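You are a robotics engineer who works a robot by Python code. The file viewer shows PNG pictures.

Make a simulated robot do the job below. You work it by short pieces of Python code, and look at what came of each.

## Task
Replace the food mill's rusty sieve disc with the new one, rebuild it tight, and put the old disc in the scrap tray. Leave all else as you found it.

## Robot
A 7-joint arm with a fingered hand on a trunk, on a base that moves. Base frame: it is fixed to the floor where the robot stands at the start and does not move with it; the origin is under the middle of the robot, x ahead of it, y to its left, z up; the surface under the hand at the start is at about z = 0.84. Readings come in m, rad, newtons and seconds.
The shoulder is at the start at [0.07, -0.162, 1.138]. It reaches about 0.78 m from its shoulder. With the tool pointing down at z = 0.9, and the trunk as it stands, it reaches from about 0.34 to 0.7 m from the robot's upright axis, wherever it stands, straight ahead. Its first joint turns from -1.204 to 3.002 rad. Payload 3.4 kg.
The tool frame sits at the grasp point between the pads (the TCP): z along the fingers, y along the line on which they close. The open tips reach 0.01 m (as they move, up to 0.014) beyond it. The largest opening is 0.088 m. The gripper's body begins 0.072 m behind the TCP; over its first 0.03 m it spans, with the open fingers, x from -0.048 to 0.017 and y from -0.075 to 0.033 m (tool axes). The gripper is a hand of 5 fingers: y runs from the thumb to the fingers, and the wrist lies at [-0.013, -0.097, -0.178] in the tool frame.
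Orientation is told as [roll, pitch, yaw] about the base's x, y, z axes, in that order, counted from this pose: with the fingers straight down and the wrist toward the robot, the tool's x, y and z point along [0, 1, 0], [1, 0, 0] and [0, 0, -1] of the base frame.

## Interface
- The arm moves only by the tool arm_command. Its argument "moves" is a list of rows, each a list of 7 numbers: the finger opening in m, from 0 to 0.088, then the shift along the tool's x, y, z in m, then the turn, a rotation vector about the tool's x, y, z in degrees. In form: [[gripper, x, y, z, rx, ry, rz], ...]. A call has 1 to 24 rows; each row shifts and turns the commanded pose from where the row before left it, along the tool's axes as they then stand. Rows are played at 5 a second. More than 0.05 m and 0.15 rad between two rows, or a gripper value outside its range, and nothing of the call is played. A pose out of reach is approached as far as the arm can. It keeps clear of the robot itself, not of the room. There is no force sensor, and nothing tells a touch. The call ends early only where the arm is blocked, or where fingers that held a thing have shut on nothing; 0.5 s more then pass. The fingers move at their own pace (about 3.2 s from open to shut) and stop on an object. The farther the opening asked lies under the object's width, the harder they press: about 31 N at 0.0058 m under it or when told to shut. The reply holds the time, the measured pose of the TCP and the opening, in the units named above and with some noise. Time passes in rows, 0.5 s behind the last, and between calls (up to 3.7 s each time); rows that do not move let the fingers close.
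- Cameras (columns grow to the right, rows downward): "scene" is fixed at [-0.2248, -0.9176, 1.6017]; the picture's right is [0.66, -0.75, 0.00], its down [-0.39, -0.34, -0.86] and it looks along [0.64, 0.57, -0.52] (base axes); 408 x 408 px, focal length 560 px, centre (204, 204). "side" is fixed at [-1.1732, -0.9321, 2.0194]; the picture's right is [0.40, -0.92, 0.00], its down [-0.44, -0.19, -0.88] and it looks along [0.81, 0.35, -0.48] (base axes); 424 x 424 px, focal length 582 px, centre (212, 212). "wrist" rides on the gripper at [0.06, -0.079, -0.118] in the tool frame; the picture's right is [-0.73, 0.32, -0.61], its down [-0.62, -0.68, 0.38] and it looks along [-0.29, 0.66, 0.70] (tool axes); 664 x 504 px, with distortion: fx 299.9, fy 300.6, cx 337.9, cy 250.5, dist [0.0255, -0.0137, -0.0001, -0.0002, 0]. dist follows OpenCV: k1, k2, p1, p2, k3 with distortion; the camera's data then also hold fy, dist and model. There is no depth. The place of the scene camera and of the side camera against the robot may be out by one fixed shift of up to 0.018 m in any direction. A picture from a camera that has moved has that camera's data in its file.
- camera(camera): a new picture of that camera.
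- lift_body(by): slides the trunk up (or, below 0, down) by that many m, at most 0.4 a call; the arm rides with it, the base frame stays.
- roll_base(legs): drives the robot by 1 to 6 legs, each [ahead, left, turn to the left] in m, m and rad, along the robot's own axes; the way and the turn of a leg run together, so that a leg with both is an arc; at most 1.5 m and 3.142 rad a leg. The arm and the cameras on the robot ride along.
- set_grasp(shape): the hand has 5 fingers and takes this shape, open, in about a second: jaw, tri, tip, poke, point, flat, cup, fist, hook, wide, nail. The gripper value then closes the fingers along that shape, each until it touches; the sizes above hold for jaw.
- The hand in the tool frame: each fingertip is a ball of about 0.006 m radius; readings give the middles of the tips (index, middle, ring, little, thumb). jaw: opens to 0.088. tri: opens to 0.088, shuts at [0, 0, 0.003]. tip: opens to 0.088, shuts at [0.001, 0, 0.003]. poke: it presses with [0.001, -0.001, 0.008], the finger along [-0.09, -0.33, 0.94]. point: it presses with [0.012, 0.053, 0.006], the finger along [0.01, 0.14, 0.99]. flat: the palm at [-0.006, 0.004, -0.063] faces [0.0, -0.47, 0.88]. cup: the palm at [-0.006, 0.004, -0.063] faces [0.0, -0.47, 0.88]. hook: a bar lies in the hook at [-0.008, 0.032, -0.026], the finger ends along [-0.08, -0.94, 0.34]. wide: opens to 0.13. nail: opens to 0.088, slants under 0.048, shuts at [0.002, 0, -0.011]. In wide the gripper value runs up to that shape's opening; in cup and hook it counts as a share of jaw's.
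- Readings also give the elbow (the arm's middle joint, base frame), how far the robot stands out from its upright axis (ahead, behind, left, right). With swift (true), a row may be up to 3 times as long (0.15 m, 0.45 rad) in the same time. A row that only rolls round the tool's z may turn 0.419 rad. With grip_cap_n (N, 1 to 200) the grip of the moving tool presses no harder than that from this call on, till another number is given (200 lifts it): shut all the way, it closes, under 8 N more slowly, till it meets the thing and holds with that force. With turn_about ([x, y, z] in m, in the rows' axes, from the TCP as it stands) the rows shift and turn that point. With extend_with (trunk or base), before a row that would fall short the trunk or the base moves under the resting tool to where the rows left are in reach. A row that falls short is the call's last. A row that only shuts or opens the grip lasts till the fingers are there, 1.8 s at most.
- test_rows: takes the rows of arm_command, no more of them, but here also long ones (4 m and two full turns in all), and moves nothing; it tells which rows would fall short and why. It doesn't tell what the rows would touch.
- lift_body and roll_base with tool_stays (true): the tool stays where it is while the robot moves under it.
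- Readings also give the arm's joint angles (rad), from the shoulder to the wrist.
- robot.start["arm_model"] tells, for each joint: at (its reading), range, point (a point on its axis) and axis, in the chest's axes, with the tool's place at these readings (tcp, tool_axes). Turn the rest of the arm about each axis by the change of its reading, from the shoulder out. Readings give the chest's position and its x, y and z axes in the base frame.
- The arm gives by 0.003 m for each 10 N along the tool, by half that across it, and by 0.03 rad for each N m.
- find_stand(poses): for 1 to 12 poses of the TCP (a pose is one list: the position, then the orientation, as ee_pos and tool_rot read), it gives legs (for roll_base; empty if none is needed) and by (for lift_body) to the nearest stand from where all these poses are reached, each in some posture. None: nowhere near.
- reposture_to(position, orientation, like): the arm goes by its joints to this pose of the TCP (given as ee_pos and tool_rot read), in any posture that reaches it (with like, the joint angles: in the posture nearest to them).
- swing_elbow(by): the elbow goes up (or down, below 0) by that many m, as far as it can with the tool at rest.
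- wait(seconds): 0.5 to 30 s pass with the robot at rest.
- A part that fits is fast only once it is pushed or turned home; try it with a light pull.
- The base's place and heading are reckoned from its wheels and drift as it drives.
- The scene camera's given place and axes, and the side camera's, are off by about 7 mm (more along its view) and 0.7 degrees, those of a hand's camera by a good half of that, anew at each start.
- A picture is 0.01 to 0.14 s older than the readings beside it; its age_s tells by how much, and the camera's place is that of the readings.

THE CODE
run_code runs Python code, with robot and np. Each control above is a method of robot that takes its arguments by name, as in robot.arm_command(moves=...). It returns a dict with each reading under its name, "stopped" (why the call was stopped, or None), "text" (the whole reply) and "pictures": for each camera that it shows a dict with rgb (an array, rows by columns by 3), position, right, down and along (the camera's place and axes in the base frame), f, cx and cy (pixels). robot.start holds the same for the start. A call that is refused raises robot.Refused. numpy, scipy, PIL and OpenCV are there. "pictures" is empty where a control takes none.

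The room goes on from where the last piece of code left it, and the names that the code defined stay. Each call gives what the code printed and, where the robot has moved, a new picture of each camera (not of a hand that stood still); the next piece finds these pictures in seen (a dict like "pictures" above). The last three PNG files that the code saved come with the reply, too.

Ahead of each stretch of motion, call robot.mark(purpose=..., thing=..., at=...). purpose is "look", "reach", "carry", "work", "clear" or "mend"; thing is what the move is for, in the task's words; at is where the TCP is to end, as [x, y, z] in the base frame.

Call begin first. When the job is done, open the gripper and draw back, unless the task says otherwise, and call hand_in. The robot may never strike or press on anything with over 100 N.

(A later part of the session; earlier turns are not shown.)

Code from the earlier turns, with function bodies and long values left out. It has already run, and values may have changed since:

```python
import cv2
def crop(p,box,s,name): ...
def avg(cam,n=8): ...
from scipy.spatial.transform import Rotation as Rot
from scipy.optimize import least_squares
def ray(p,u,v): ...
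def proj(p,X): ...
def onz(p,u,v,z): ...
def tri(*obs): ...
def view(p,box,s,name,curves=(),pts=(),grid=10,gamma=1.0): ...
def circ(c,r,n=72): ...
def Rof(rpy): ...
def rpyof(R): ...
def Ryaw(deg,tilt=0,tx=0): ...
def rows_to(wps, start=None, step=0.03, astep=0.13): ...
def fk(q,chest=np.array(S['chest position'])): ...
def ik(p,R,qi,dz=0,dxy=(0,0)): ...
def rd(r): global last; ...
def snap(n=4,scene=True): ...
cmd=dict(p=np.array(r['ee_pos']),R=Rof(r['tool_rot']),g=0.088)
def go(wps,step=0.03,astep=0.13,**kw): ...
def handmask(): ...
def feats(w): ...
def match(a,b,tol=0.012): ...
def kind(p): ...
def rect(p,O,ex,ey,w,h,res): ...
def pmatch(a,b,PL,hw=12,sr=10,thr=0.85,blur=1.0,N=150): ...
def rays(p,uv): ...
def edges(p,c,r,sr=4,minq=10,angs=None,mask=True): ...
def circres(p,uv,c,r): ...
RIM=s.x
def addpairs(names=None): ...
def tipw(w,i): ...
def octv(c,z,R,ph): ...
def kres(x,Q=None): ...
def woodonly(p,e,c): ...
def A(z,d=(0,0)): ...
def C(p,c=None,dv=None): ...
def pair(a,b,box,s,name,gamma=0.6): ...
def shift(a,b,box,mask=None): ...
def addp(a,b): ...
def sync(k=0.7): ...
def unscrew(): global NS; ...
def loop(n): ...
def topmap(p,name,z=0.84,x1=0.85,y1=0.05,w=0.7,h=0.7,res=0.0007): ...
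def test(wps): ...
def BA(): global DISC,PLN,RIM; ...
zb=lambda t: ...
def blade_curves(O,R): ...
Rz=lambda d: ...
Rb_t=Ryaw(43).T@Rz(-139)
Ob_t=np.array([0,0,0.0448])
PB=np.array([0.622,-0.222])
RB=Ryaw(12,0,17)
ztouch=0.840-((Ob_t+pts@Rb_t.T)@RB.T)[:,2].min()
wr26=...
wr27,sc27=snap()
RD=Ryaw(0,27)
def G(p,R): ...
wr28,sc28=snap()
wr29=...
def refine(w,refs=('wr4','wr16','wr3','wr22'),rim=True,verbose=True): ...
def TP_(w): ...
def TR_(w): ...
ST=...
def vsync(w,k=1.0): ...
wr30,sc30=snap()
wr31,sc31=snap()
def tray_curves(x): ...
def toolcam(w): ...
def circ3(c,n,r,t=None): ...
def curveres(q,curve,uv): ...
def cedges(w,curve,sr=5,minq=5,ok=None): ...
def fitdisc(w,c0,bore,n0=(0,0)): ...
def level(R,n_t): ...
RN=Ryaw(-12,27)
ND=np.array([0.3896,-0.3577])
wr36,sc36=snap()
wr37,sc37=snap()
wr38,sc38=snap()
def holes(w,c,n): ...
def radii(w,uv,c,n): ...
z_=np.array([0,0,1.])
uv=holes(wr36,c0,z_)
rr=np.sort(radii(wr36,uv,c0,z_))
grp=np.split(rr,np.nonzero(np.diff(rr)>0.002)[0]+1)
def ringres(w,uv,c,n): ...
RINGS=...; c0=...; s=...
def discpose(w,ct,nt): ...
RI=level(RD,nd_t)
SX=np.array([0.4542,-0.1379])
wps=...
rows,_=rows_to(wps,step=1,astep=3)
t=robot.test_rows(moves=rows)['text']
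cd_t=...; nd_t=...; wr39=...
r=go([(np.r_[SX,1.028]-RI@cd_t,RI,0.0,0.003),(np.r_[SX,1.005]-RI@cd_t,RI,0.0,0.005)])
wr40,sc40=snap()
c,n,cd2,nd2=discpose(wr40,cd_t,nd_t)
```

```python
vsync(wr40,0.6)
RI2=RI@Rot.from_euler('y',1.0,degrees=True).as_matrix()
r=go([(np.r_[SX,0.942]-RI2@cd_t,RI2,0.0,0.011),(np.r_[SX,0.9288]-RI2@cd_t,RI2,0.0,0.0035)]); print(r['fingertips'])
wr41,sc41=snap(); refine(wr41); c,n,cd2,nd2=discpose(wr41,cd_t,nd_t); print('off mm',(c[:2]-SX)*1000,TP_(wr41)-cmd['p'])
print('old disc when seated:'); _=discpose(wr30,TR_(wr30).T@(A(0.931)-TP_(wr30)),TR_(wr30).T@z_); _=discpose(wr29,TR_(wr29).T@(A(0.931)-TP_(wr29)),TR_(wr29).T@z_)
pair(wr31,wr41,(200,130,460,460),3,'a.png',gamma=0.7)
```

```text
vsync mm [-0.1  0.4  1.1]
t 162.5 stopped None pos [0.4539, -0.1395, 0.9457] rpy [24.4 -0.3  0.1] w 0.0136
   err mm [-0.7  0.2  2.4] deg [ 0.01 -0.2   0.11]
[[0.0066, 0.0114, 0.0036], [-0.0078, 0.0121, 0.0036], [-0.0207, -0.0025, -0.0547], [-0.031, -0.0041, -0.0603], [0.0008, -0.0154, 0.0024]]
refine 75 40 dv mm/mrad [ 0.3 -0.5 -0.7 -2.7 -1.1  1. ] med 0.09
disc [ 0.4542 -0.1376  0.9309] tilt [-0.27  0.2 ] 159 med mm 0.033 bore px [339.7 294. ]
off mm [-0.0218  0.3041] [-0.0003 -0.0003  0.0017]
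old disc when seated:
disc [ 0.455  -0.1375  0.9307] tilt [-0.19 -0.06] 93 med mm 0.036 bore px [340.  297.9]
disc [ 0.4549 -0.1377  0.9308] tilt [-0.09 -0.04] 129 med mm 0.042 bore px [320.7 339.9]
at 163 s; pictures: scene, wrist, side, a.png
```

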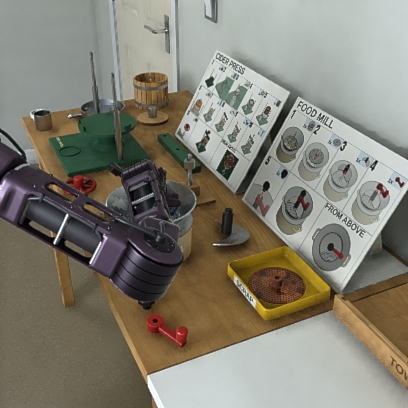

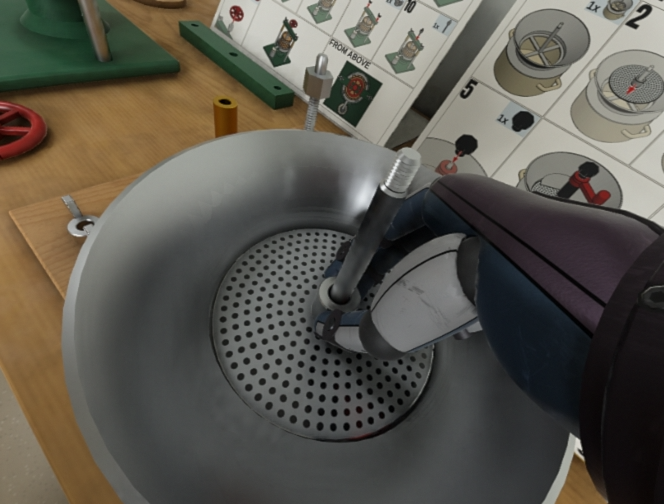

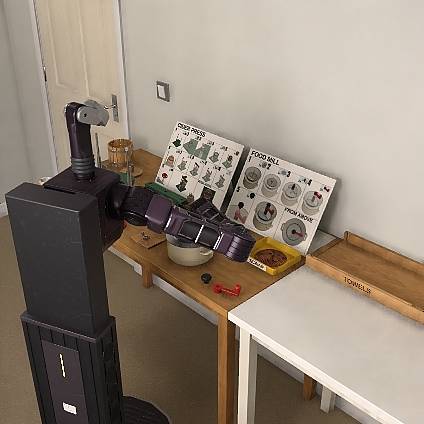

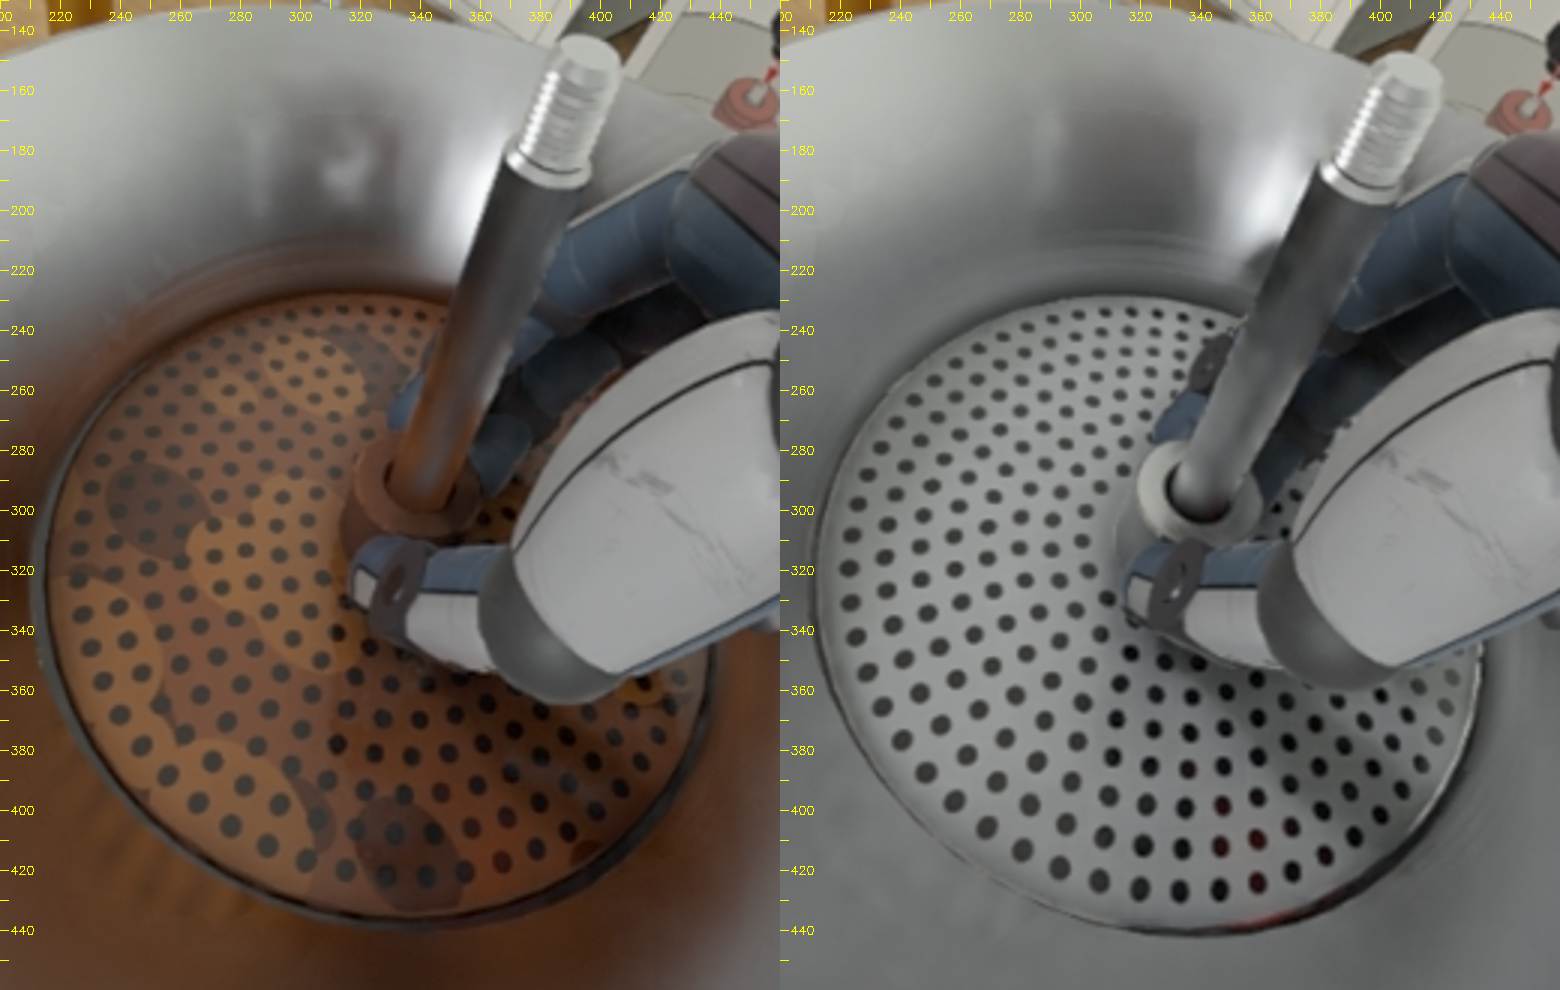

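```python
refine(wr28,rim=False); refine(wr27,rim=False); refine(wr26,rim=False)
view(C(wr28),(190,230,350,430),5,'a.png',gamma=0.5)
view(C(wr38),(180,40,300,165),8,'b.png',gamma=0.5)
view(C(sc38),(205,200,255,255),16,'c.png',gamma=0.6)
```

```text
refine 27 0 dv mm/mrad [ 0.7 -0.4 -0.6 -4.2 -6.6 -0.3] med 0.22
refine 11 0 dv mm/mrad [-0.5  0.1  0.4 -7.2  1.3  1.3] med 0.18
refine 13 0 dv mm/mrad [ 0.5 -0.3 -0.5 -3.2 -1.   4.2] med 0.31
at 163 s; pictures: a.png, b.png, c.png
```

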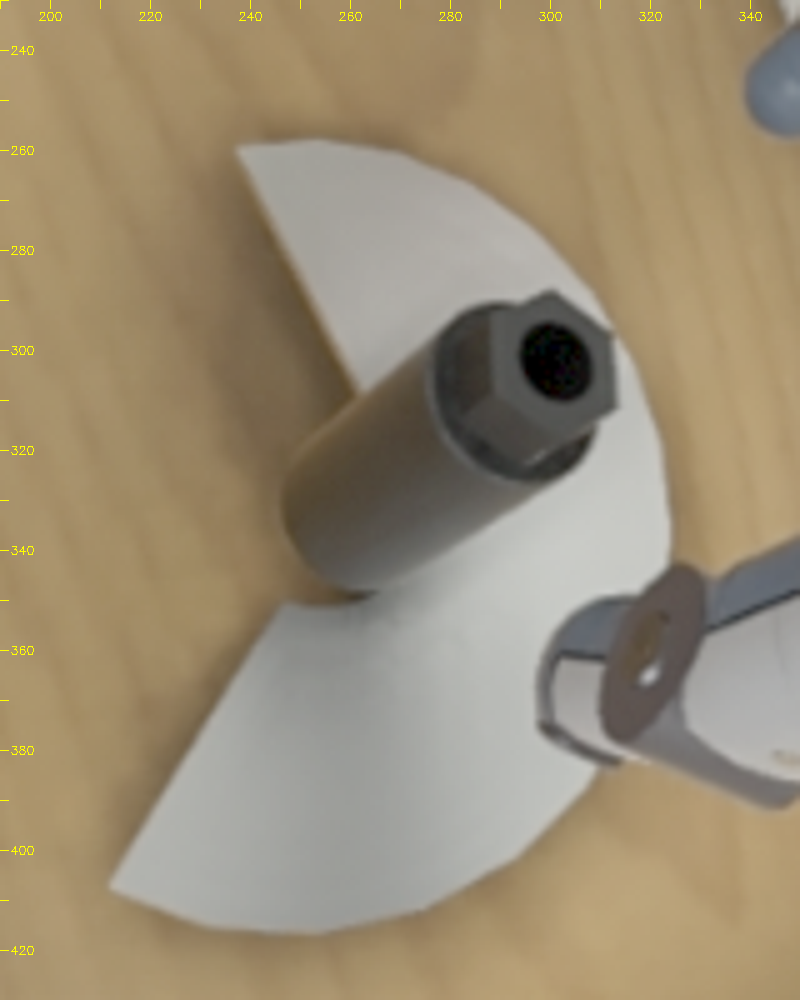

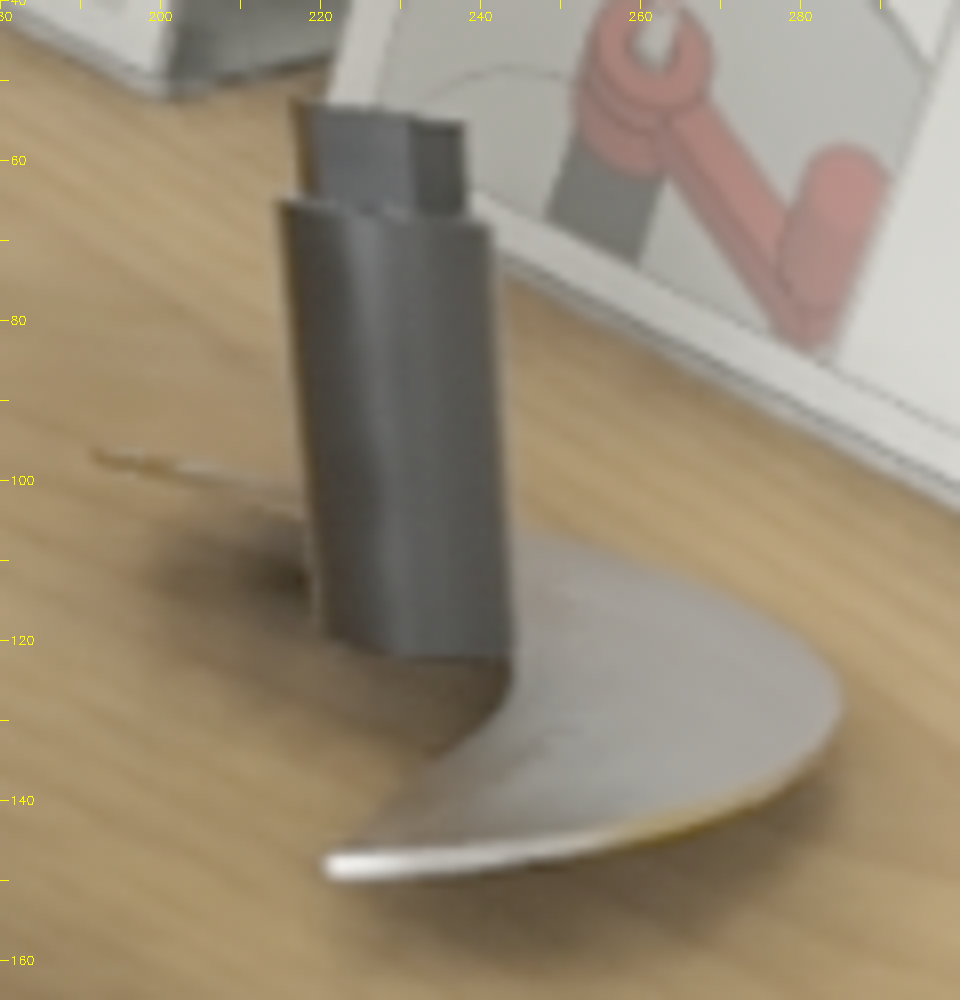

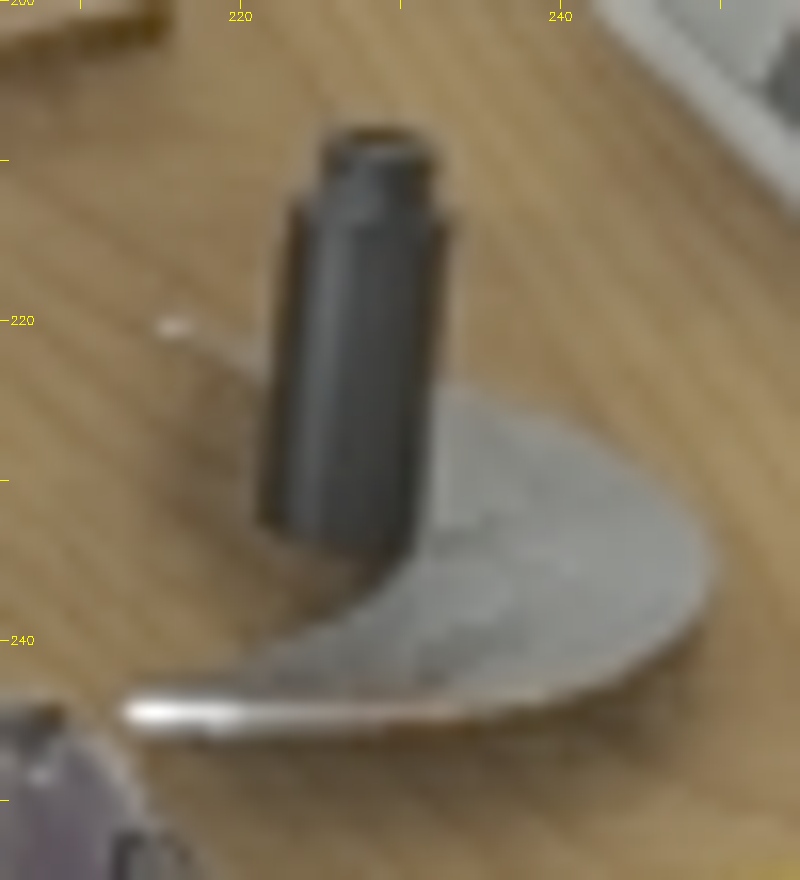

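```python
def bkp(m):
    ro,zl,zh,ri,zt,Rh=m; a=np.radians(240); d=dict(lo=[ro,0,zl],hi=[ro*np.cos(a),ro*np.sin(a),zh],inn=[ri,0,zl],top=[0,0,zt],foot=[0,0,0])
    for k in range(6): t=np.radians(30+60*k); d['h%d'%k]=[Rh*np.cos(t),Rh*np.sin(t),zt]
    return {k:np.array(v) for k,v in d.items()}
BM=np.array([0.0565,-0.0145,0.0155,0.0125,0.061,0.0104])
def bres(w,obs,O,R,m):
    kp=bkp(m); q=C(w); o=[]
    for k,uv in obs.items():
        if k=='hex':
            P=proj(q,O+np.array([kp['h%d'%i] for i in range(6)])@R.T)
            for u in uv: d=P-u; o+=list(d[np.linalg.norm(d,axis=1).argmin()]*0.6)
        else: o+=list(proj(q,O+R@kp[k])[0]-uv)
    return np.array(o)
OB=[(wr28,dict(hi=(237.2,259.4),lo=(211.7,407.2),inn=(246.3,350.5),top=(301.2,302),hex=[(300.3,288),(288,294),(288.6,309),(302,317.5),(314,311),(312.7,297)])),
    (wr38,dict(hi=(191,96.3),lo=(220.3,147.5),top=(227.2,54),foot=(232,120.7))),(sc38,dict(hi=(214.5,220),lo=(212.5,244),top=(228.7,208.9),foot=(226,233.2)))]
R_=RB@Rb_t; O_=np.r_[PB,ztouch]+RB@Ob_t
s=least_squares(lambda x:np.concatenate([bres(w,o,x[:3],Rot.from_rotvec(x[3:6]).as_matrix()@R_,x[6:]) for w,o in OB]+[(x[6:]-BM)*500]),np.r_[O_,0,0,0,BM],x_scale=[.001]*3+[.02]*3+[.001]*6)
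BO=s.x[:3]; BR=Rot.from_rotvec(s.x[3:6]).as_matrix()@R_; BM=s.x[6:]; print(BO,BM,s.fun.round(1)); print(BR,'lean',np.degrees(np.arccos(BR[2,2])),'az',np.degrees(np.arctan2(BR[1,2],BR[0,2])))
def blade_curves(O,R):
    ro,zl,zh,ri,zt,Rh=BM; t=np.radians(np.arange(0,241,15)); out=np.stack([ro*np.cos(t),ro*np.sin(t),zl+(zh-zl)*t/t[-1]],1); inn=out*[ri/ro,ri/ro,1]; kp=bkp(BM)
    return [np.array(O)+c@R.T for c in (np.vstack([inn[:1],out,inn[-1:]]),circ((0,0,0),.012),circ((0,0,zt-0.010),.012),np.array([kp['h%d'%(i%6)] for i in range(7)]),circ((0,0,zt),.0056))]
view(C(wr28),(190,230,350,430),5,'a.png',gamma=0.5,curves=blade_curves(BO,BR))
view(C(wr38),(180,40,300,165),8,'b.png',gamma=0.5,curves=blade_curves(BO,BR))
RG=BR@Rb_t.T; PG=G(BO+BR@[0,0,0.0405],RG); print(PG,np.degrees(rpyof(RG)))
up=BR[:,2]
wps=[(np.r_[SX,1.04]-RI2@cd_t,RI2,0.044,0.025),((0.48,-0.155,1.07),Ryaw(2,19,3),0.048),((0.57,-0.195,1.045),Ryaw(8,5,11),None),(PG+up*0.05+[-0.008,0,0.025],RG,None),(PG+up*0.035,RG,None,0.02)]
rows,_=rows_to(wps+[(PG,RG,0.0),(PG+[0,0,0.14],None,0)],step=1,astep=3); t=robot.test_rows(moves=rows)['text']; print(t)
```

```text
[ 0.6104 -0.2216  0.8518] [ 0.0558 -0.0138  0.0155  0.0127  0.0603  0.0101] [-0.4 -0.1 -0.9 -0.  -0.4 -0.3 -0.1  0.3  0.  -0.2  0.3 -0.7  0.1 -0.4 -0.1  0.2 -0.4  0.4 -0.2 -0.1  0.3 -0.3  1.1 -0.3  0.3 -0.2  0.5 -0.1  0.5  0.4  1.
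 -0.2 -0.1 -0.1 -0.1  0.  -0.4  0.3 -0.   0.1 -0.3 -0.1]
[[-0.9418  0.1774  0.2857]
 [-0.1457 -0.9809  0.1287]
 [ 0.3031  0.0796  0.9496]] lean 18.260923948538373 az 24.254949248699024
[ 0.6233 -0.2162  0.893 ] [-4.1538 17.7979 10.8895]
every row is in reach
fingertips at the last pose, as now bent (base frame): [[0.631, -0.207, 1.025], [0.635, -0.222, 1.027], [0.64, -0.229, 1.088], [0.643, -0.239, 1.093], [0.608, -0.218, 1.036]]
at 163 s; pictures: scene, wrist, side, a.png, b.png
```

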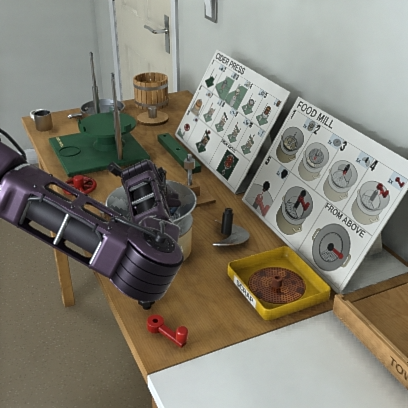

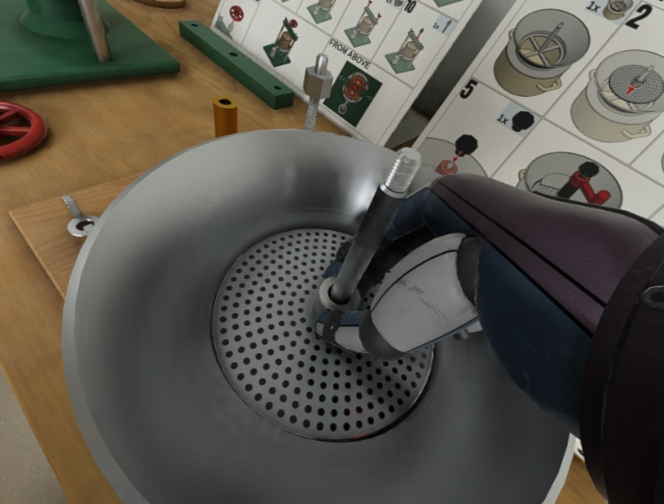

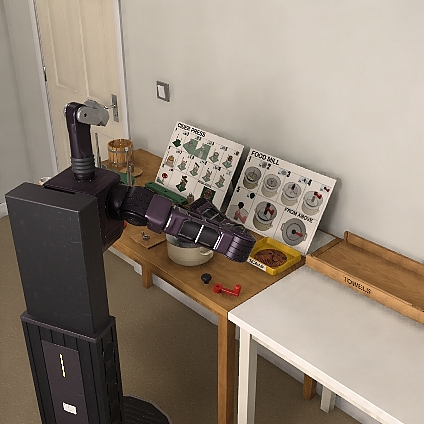

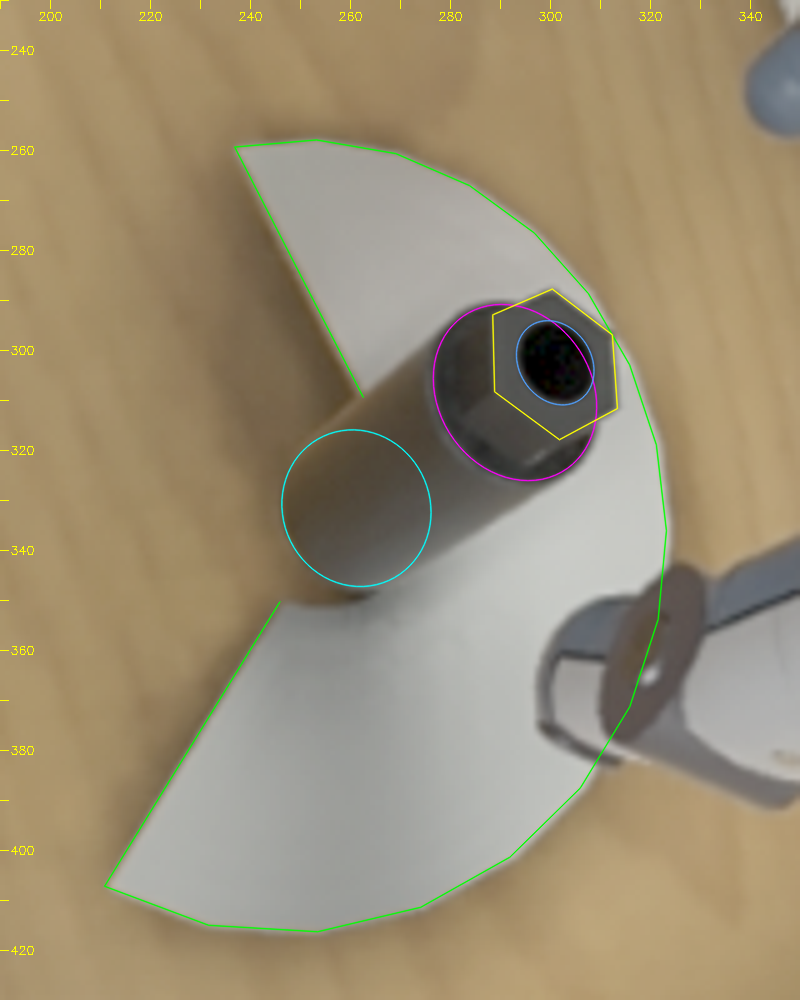

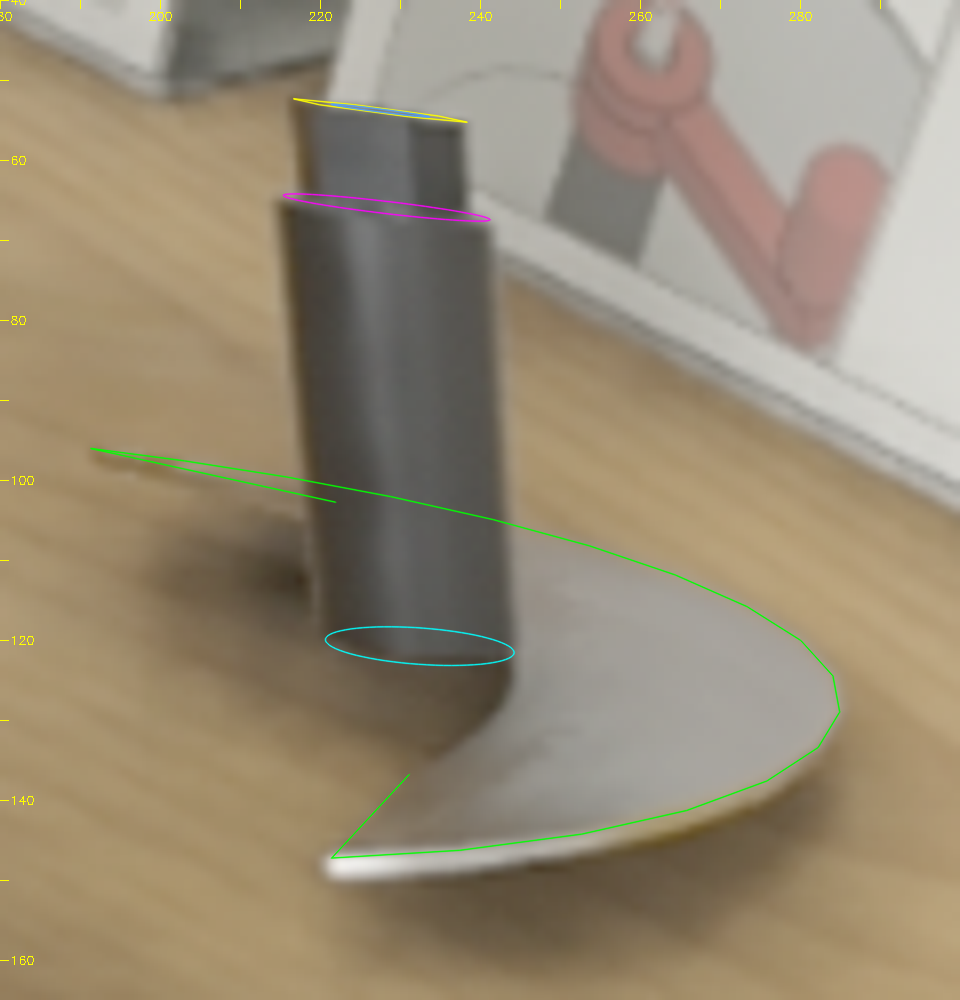

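```python
robot.mark(purpose='clear',thing='new sieve disc',at=list(wps[0][0]))
r=go([(None,None,0.044),wps[0]])
robot.mark(purpose='reach',thing='blade of the food mill',at=list(PG))
r=go(wps[1:]); print(r['joint angles'])
wr42,sc42=snap()
def bladefit(w,O,R,fixrot=False,verbose=True):
    q=C(w); x=np.zeros(6); hm=np.zeros((504,664),np.uint8)
    th_=proj(C(toolcam(w)),w['tips'])
    cv2.fillPoly(hm,[np.array([th_[4]+(-18,22),th_[4]+(-16,-18),(360,th_[4][1]-22),(372,295),(664,150),(664,400),(410,385),(345,392)]).astype(np.int32)],1)
    for i in (0,1): cv2.line(hm,tuple(th_[i].astype(int)),(430,200),1,26)
    def dens(c): return np.vstack([np.linspace(a,b,int(max(2,np.linalg.norm(b-a)/0.003)),endpoint=False) for a,b in zip(c[:-1],c[1:])])
    def cv_(x): return blade_curves(O+x[:3],Rot.from_rotvec(x[3:]).as_matrix()@R)
    for sr in (6,3,2):
        c=cv_(x); e0=cedges(w,dens(c[0]),sr=sr,minq=3,ok=lambda u,v:not hm[int(v),int(u)] and u<335)
        cu=proj(q,c[2]).mean(0); e2=cedges(w,c[4][::3],sr=min(sr,4),minq=2)
        cf=proj(q,c[1]).mean(0); e1=cedges(w,c[1][::2],sr=min(sr,4),minq=2,ok=lambda u,v:(np.array([u,v])-cf)@(cu-cf)<0)
        def f(x):
            c=cv_(x); return np.r_[curveres(q,c[0],e0),curveres(q,c[4],e2),curveres(q,c[1],e1)*0.5 if len(e1) else [],x[3:]*(300 if fixrot else 3)]
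        s=least_squares(f,x,loss='cauchy',f_scale=0.8,x_scale=[.001]*3+[.02]*3); x=s.x
    O2,R2=O+x[:3],Rot.from_rotvec(x[3:]).as_matrix()@R
    if verbose: print('blade',O2,'d mm',(x[:3]*1000).round(1),'rot',np.degrees(x[3:]).round(1),'axis deg',np.degrees(R2[:2,2]).round(1),'az',np.degrees(np.arctan2(R2[1,0],R2[0,0])).round(1),len(e0),len(e2),'med',np.median(abs(s.fun)).round(2))
    return O2,R2
BO2,BR2=bladefit(wr42,BO,BR,fixrot=True)
view(C(wr42),(190,220,370,430),5,'a.png',gamma=0.5,curves=blade_curves(BO2,BR2))
```

```text
t 165.1 stopped None pos [0.4549, -0.1408, 1.0564] rpy [24.1 -0.2  0. ] w 0.045
   err mm [ 0.3 -1.1  1.9] deg [-0.22 -0.03 -0.01]
t 168.1 stopped None pos [0.6302, -0.2104, 0.9252] rpy [-4.1 18.  11. ] w 0.0476
   err mm [-3.1  1.3 -1. ] deg [-0.02  0.25  0.1 ]
[1.314, 0.515, -1.464, 0.908, 1.269, -1.107, 0.211]
blade [ 0.6092 -0.2202  0.8533] d mm [-1.1  1.5  1.4] rot [-0.  0.  0.] axis deg [16.4  7.4] az -171.2 71 25 med 0.22
at 168 s; pictures: scene, wrist, side, a.png
```

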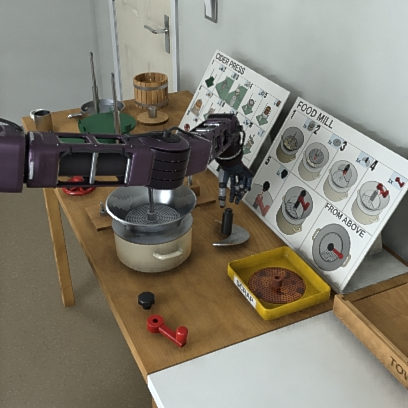

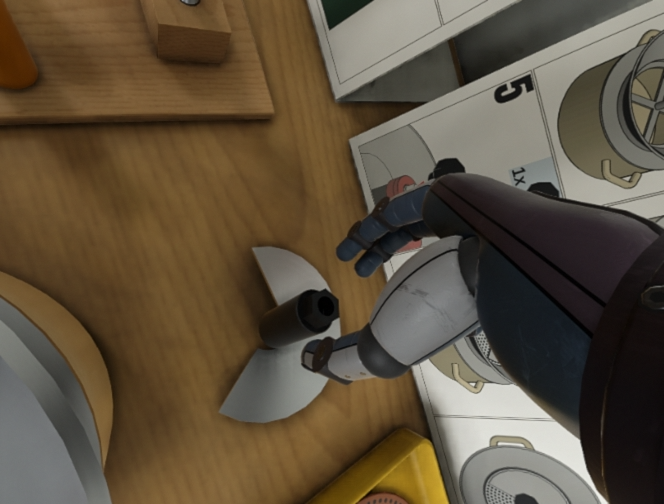

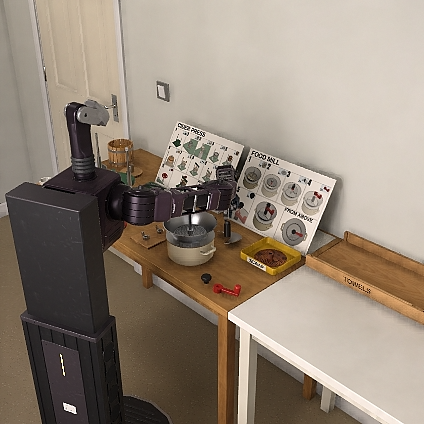

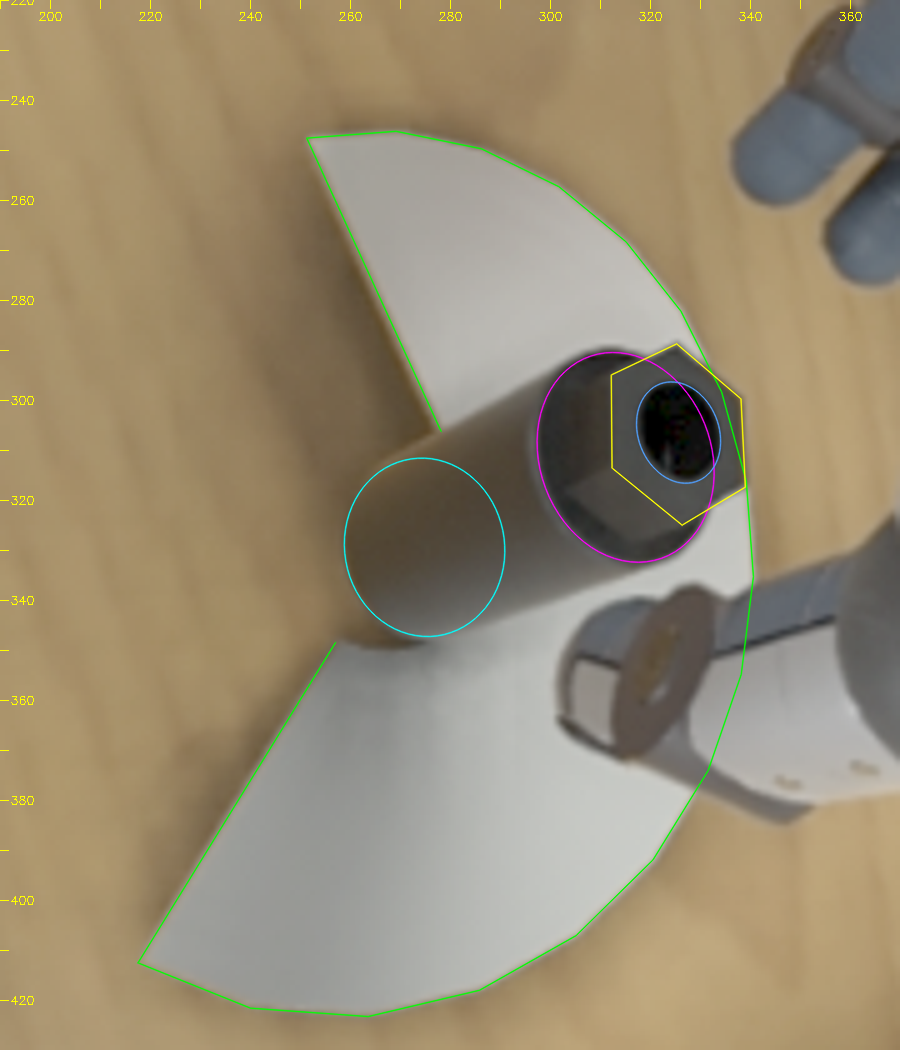

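```python
wr42['dv']=np.r_[BO-BO2,0,0,0]; vsync(wr42,0.9)
r=go([(PG,RG,0.04,0.011),(None,None,0.0),(None,None,0.0)],grip_cap_n=10); print(r['fingertips'])
robot.mark(purpose='carry',thing='blade of the food mill',at=list(A(0.992)))
r=go([(PG+[0,0,0.012],RG,0.0,0.006),((0.615,-0.218,0.97),Ryaw(16,0,10),0.0,0.02),((0.605,-0.213,1.04),Ryaw(24,0,4),0.0,0.025)]); print(r['fingertips'])
wr43,sc43=snap()
O,R=bladefit(wr43,wr43['tp']+wr43['tR']@(RG.T@(BO-PG)),wr43['tR']@Rb_t)
Ob2=wr43['tR'].T@(O-wr43['tp']); Rb2=wr43['tR'].T@R; print(Ob2,Rb2[:,2])
view(C(wr43),(200,200,400,440),4.3,'a.png',gamma=0.5,curves=blade_curves(O,R))
u,v=proj(C(sc43),O)[0].astype(int); view(C(sc43),(u-35,v-45,u+35,v+25),12,'b.png',gamma=0.6,curves=blade_curves(O,R))
```

```text
vsync mm [-2.  -0.1 -2.5]
t 170.9 stopped None pos [0.624, -0.2158, 0.894] rpy [-4.1 18.  11. ] w 0.019
   err mm [0.7 0.4 1. ] deg [-0.02  0.25  0.1 ]
[[0.0083, 0.0147, 0.0026], [-0.007, 0.0134, 0.004], [-0.0211, -0.0056, -0.0527], [-0.0297, -0.0079, -0.0573], [-0.0006, -0.0183, 0.0031]]
t 173.3 stopped None pos [0.6068, -0.2118, 1.042] rpy [-0.1  4.2 24. ] w 0.0175
   err mm [1.8 1.2 2. ] deg [-0.18  0.12  0.02]
[[0.0069, 0.0138, 0.0036], [-0.0081, 0.0133, 0.0031], [-0.0216, -0.0034, -0.0553], [-0.0314, -0.0053, -0.059], [0.0002, -0.0168, 0.0017]]
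blade [ 0.6018 -0.2123  0.9973] d mm [-1.6  0.8 -1.3] rot [-0.3  0.8 -3.3] axis deg [4.6 1.8] az -161.3 60 25 med 0.2
[ 0.0017 -0.0015  0.0449] [-0.0056  0.014  -0.9999]
at 173 s; pictures: scene, wrist, side, a.png, b.png
```

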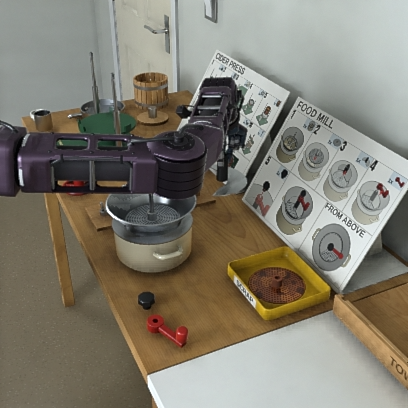

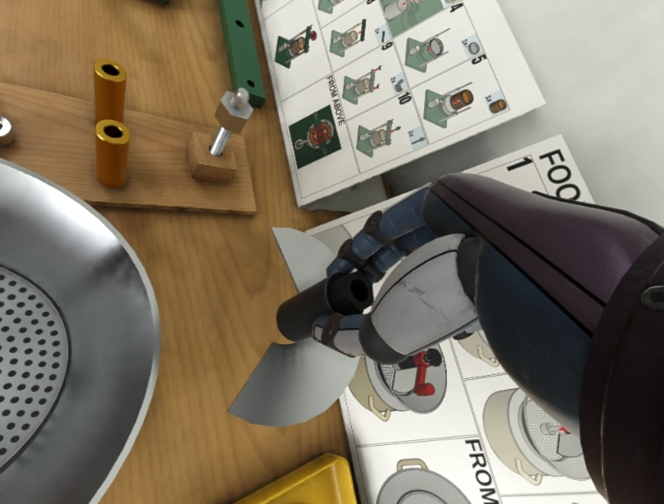

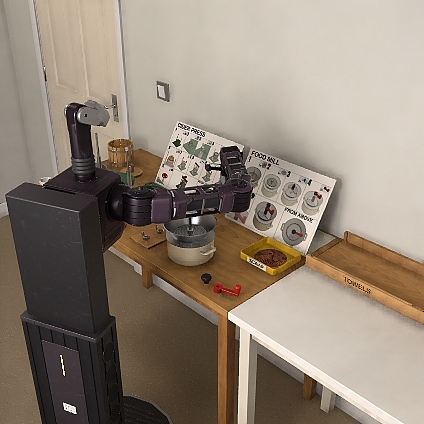

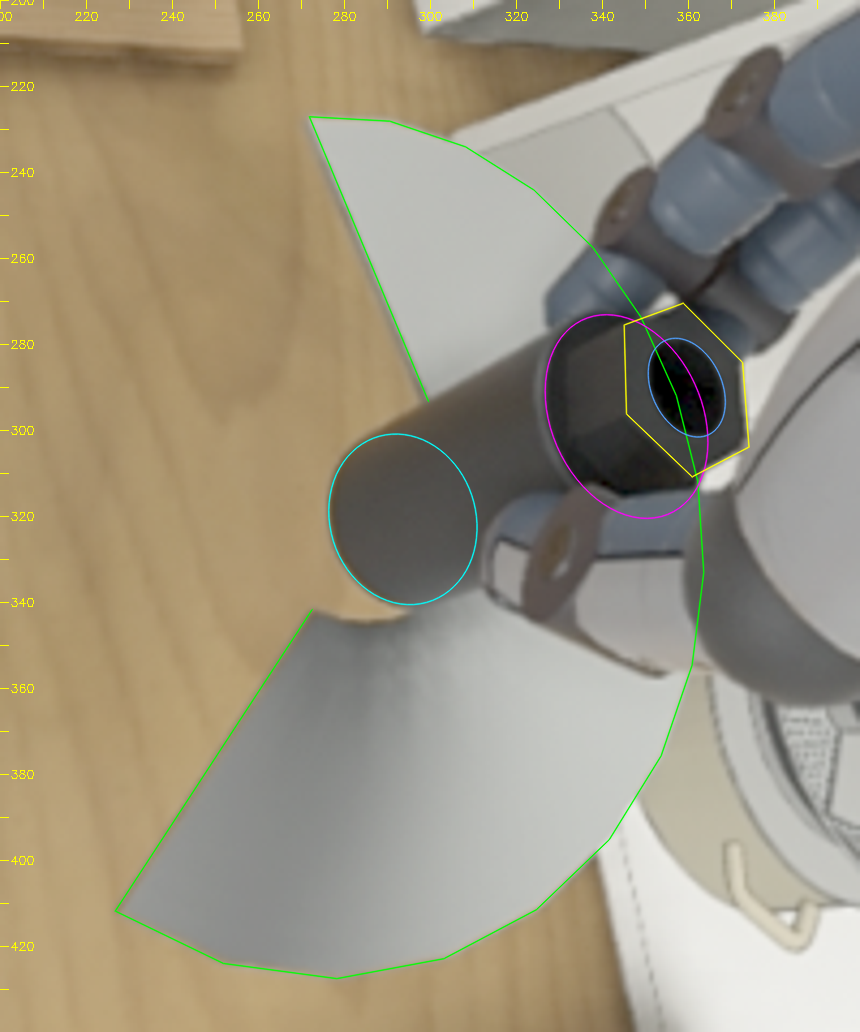

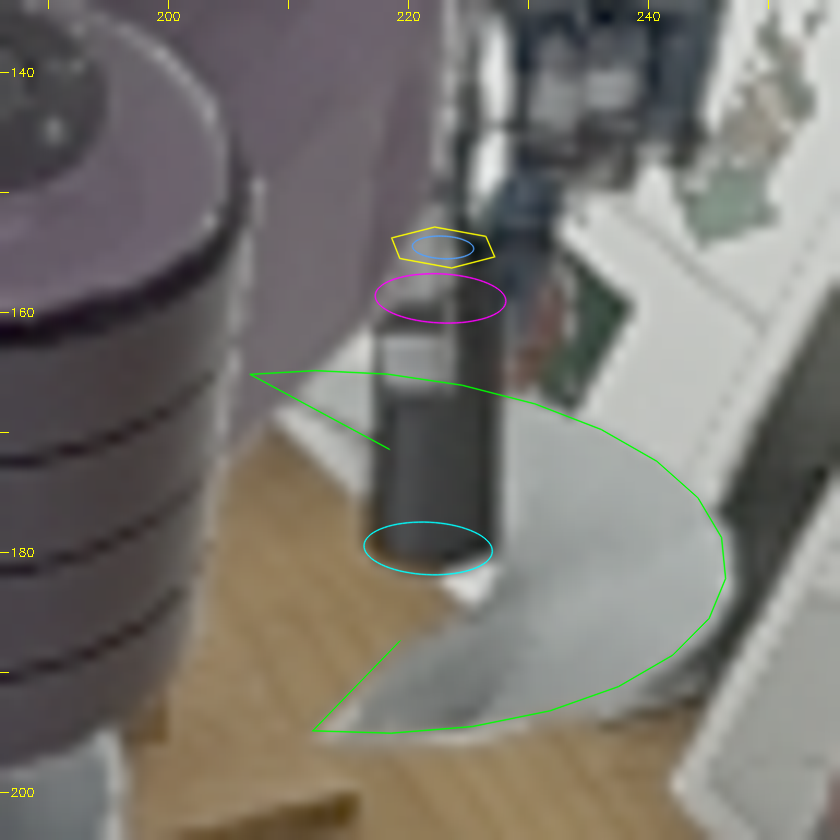

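```python
RI=Rz(-113)@Rb2.T; print(np.degrees(rpyof(RI))); sync(0.5)
wps=[((0.56,-0.19,1.095),Ryaw(42),0.0),((0.49,-0.153,1.11),Ryaw(62),0.0),(np.r_[SX,1.056]-RI@Ob2,RI,0.0,0.018),(np.r_[SX,1.037]-RI@Ob2,RI,0.0,0.008)]
rows,_=rows_to(wps+[(A(0.99),None,0)],step=1,astep=3); t=robot.test_rows(moves=rows)['text']; print(t)
if 'would fall short' not in t:
    r=go(wps); print(r['fingertips'],r['joint angles'])
    wr44,sc44=snap(6); refine(wr44,refs=('wr4','wr0','wr1'))
    O,R=bladefit(wr44,TP_(wr44)+TR_(wr44)@Ob2,TR_(wr44)@Rb2); print('off mm',(O[:2]-SX)*1000)
    view(C(wr44),(80,180,420,504),3.2,'a.png',gamma=0.5,curves=blade_curves(O,R)[:2]+[circ(RIM[:3],RIM[3]),circ(np.r_[SX,0.9487],0.011),circ(np.r_[SX,0.9487],0.005),circ(np.r_[SX,1.019],0.005),circ(np.r_[SX,0.931],0.06)]))
    u,v=proj(C(sc44),O)[0].astype(int); view(C(sc44),(u-35,v-45,u+35,v+35),12,'b.png',gamma=0.6,curves=blade_curves(O,R))
```

```text
Traceback (most recent call last):
  File "code60", line 8
    view(C(wr44),(80,180,420,504),3.2,'a.png',gamma=0.5,curves=blade_curves(O,R)[:2]+[circ(RIM[:3],RIM[3]),circ(np.r_[SX,0.9487],0.011),circ(np.r_[SX,0.9487],0.005),circ(np.r_[SX,1.019],0.005),circ(np.r_[SX,0.931],0.06)]))
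                                                                                                                                                                                                                             ^
SyntaxError: unmatched ')'
at 173 s; pictures: none, as the robot has not moved
```

```python
RI=Rz(-113)@Rb2.T; print(np.degrees(rpyof(RI))); sync(0.5)
wps=[((0.56,-0.19,1.095),Ryaw(42),0.0),((0.49,-0.153,1.11),Ryaw(62),0.0),(np.r_[SX,1.056]-RI@Ob2,RI,0.0,0.018),(np.r_[SX,1.037]-RI@Ob2,RI,0.0,0.008)]
rows,_=rows_to(wps+[(A(0.99),None,0)],step=1,astep=3); t=robot.test_rows(moves=rows)['text']; print(t)
MC=[circ(RIM[:3],RIM[3]),circ(np.r_[SX,0.9487],0.011),circ(np.r_[SX,1.019],0.005),circ(np.r_[SX,0.931],0.06)]
if 'would fall short' not in t:
    r=go(wps); print(r['fingertips'],r['joint angles'])
    wr44,sc44=snap(6); refine(wr44,refs=('wr4','wr0','wr1'))
    O,R=bladefit(wr44,TP_(wr44)+TR_(wr44)@Ob2,TR_(wr44)@Rb2); print('off mm',(O[:2]-SX)*1000)
    view(C(wr44),(80,180,420,504),3.2,'a.png',gamma=0.5,curves=blade_curves(O,R)[:2]+MC)
    u,v=proj(C(sc44),O)[0].astype(int); view(C(sc44),(u-35,v-45,u+35,v+35),12,'b.png',gamma=0.6,curves=blade_curves(O,R))
```

```text
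[-0.3191 -0.8043 72.2449]
every row is in reach
fingertips at the last pose, as now bent (base frame): [[0.452, -0.122, 0.987], [0.466, -0.127, 0.988], [0.473, -0.149, 1.046], [0.482, -0.153, 1.05], [0.449, -0.154, 0.989]]
t 176.0 stopped None pos [0.4555, -0.139, 1.0829] rpy [-0.3 -0.6 72. ] w 0.0172
   err mm [-0.4 -1.5  1. ] deg [-0.17  0.03 -0.28]
[[0.0082, 0.0137, 0.0034], [-0.0067, 0.0135, 0.0029], [-0.0216, -0.0034, -0.0553], [-0.0314, -0.0053, -0.059], [-0.0011, -0.0167, 0.0026]] [1.368, 1.03, -1.22, 1.934, 1.775, -1.159, -0.405]
refine 4 63 dv mm/mrad [ 0.1  0.3 -0.3 -0.5 -2.6  0.4] med 0.04
blade [ 0.453  -0.1394  1.0379] d mm [-1.  -0.1  0.2] rot [0.4 1.9 3.2] axis deg [ 1.8 -0.2] az -110.0 55 25 med 0.21
off mm [-1.2088 -1.4814]
at 176 s; pictures: scene, wrist, side, a.png, b.png
```

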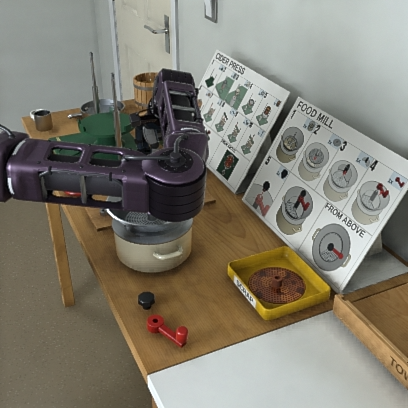

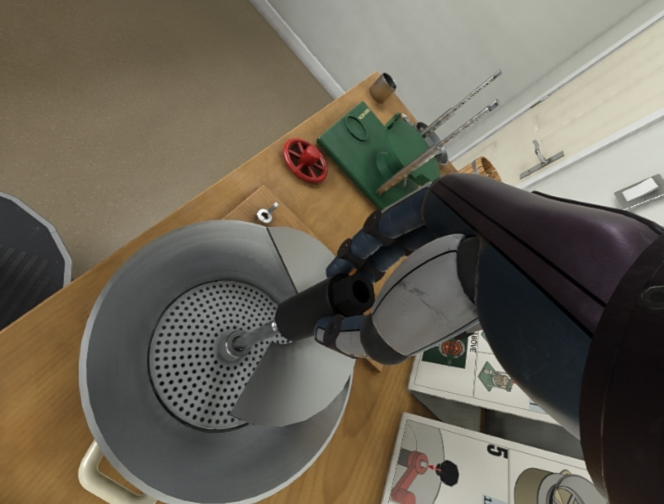

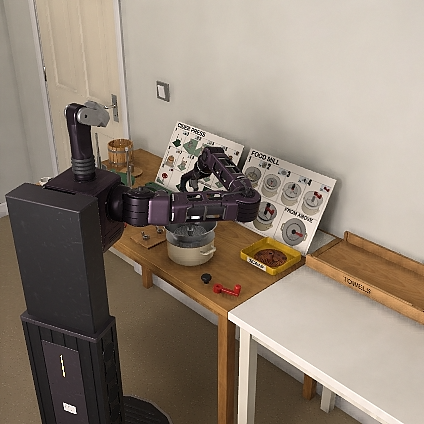

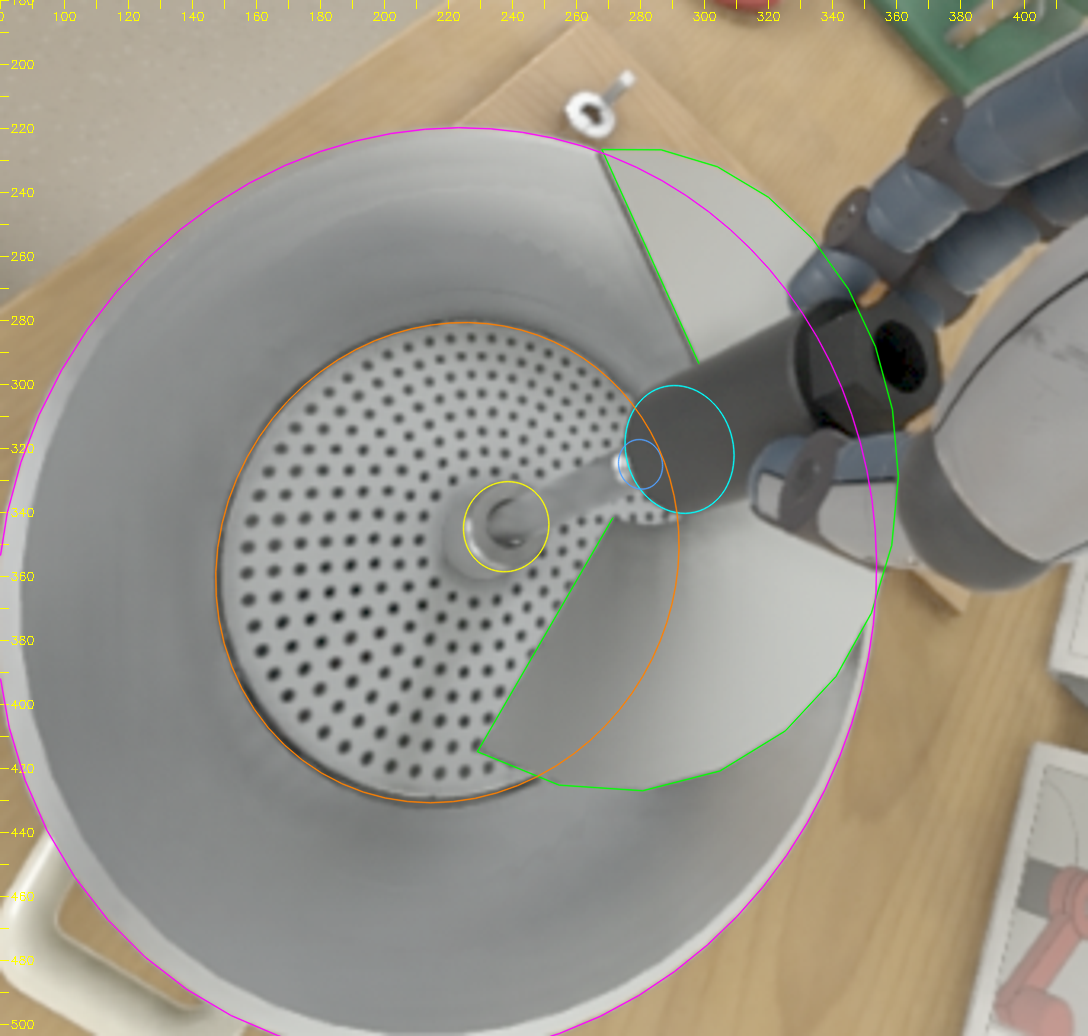

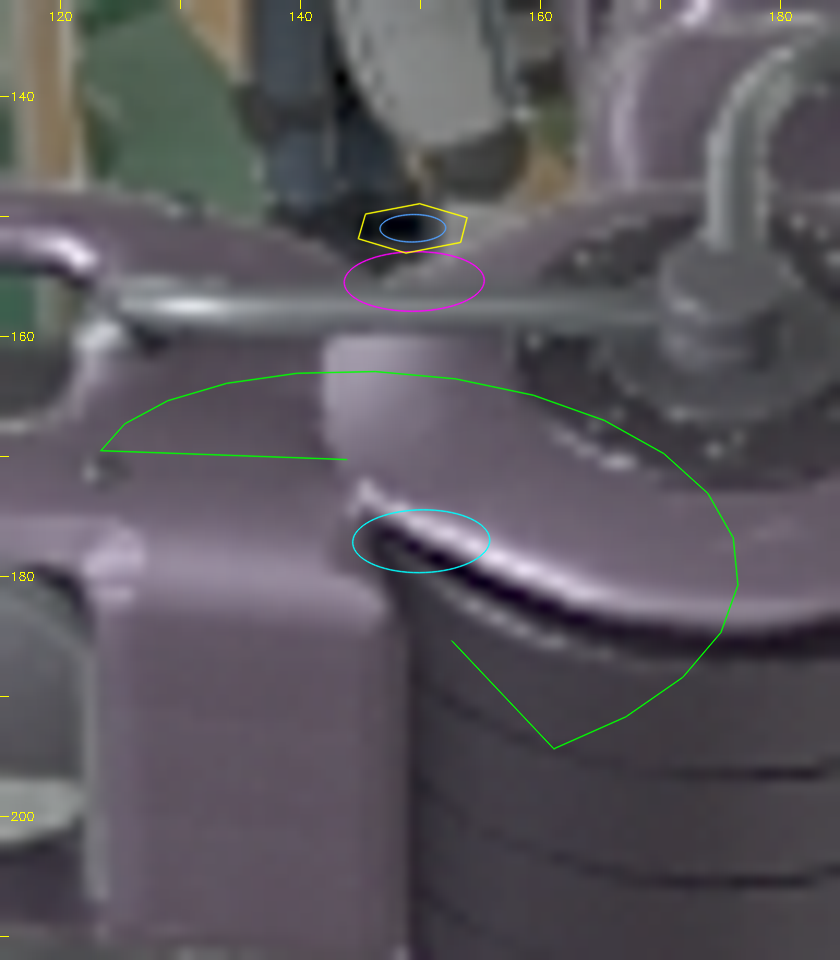

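```python
c,n,_,_=discpose(wr44,TR_(wr44).T@(A(0.931)-TP_(wr44)),TR_(wr44).T@z_)
Ob2=TR_(wr44).T@(O-TP_(wr44)); Rb2=TR_(wr44).T@R; RI=Rz(-112)@Rb2.T; vsync(wr44,0.9)
r=go([(np.r_[SX,1.034]-RI@Ob2,RI,0.0,0.003),(np.r_[SX,1.026]-RI@Ob2,RI,0.0,0.003),(np.r_[SX,1.012]-RI@Ob2,RI,0.0,0.004)]); print(r['fingertips'])
wr45,sc45=snap(6); refine(wr45,refs=('wr4','wr0','wr1'))
O,R=bladefit(wr45,TP_(wr45)+TR_(wr45)@Ob2,TR_(wr45)@Rb2); print('off mm',(O[:2]-SX)*1000,TP_(wr45)-cmd['p'])
view(C(wr45),(130,200,420,470),3.6,'a.png',gamma=0.5,curves=blade_curves(O,R)[:2])
```

```text
disc [ 0.4552 -0.1371  0.9304] tilt [-0.14 -0.17] 201 med mm 0.036 bore px [239.6 343.6]
vsync mm [-0.3 -1.2  0.7]
t 178.1 stopped None pos [0.4568, -0.134, 1.0618] rpy [-2.5 -1.5 70.3] w 0.0183
   err mm [1.4 3.2 5. ] deg [ 0.34 -0.33  0.23]
[[0.0082, 0.0137, 0.0034], [-0.007, 0.0128, 0.0031], [-0.0216, -0.0034, -0.0553], [-0.0314, -0.0053, -0.059], [0.0002, -0.0174, 0.0023]]
refine 0 61 dv mm/mrad [-0.1 -1.9 -0.2 -2.3  0.5  0. ] med 0.04
blade [ 0.4547 -0.1372  1.0192] d mm [-1.1 -0.7  2.4] rot [-1.   0.4 -2.4] axis deg [0.1 0.8] az -114.1 56 25 med 0.19
off mm [0.4894 0.7159] [0.0013 0.0013 0.0048]
at 178 s; pictures: scene, wrist, side, a.png
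```

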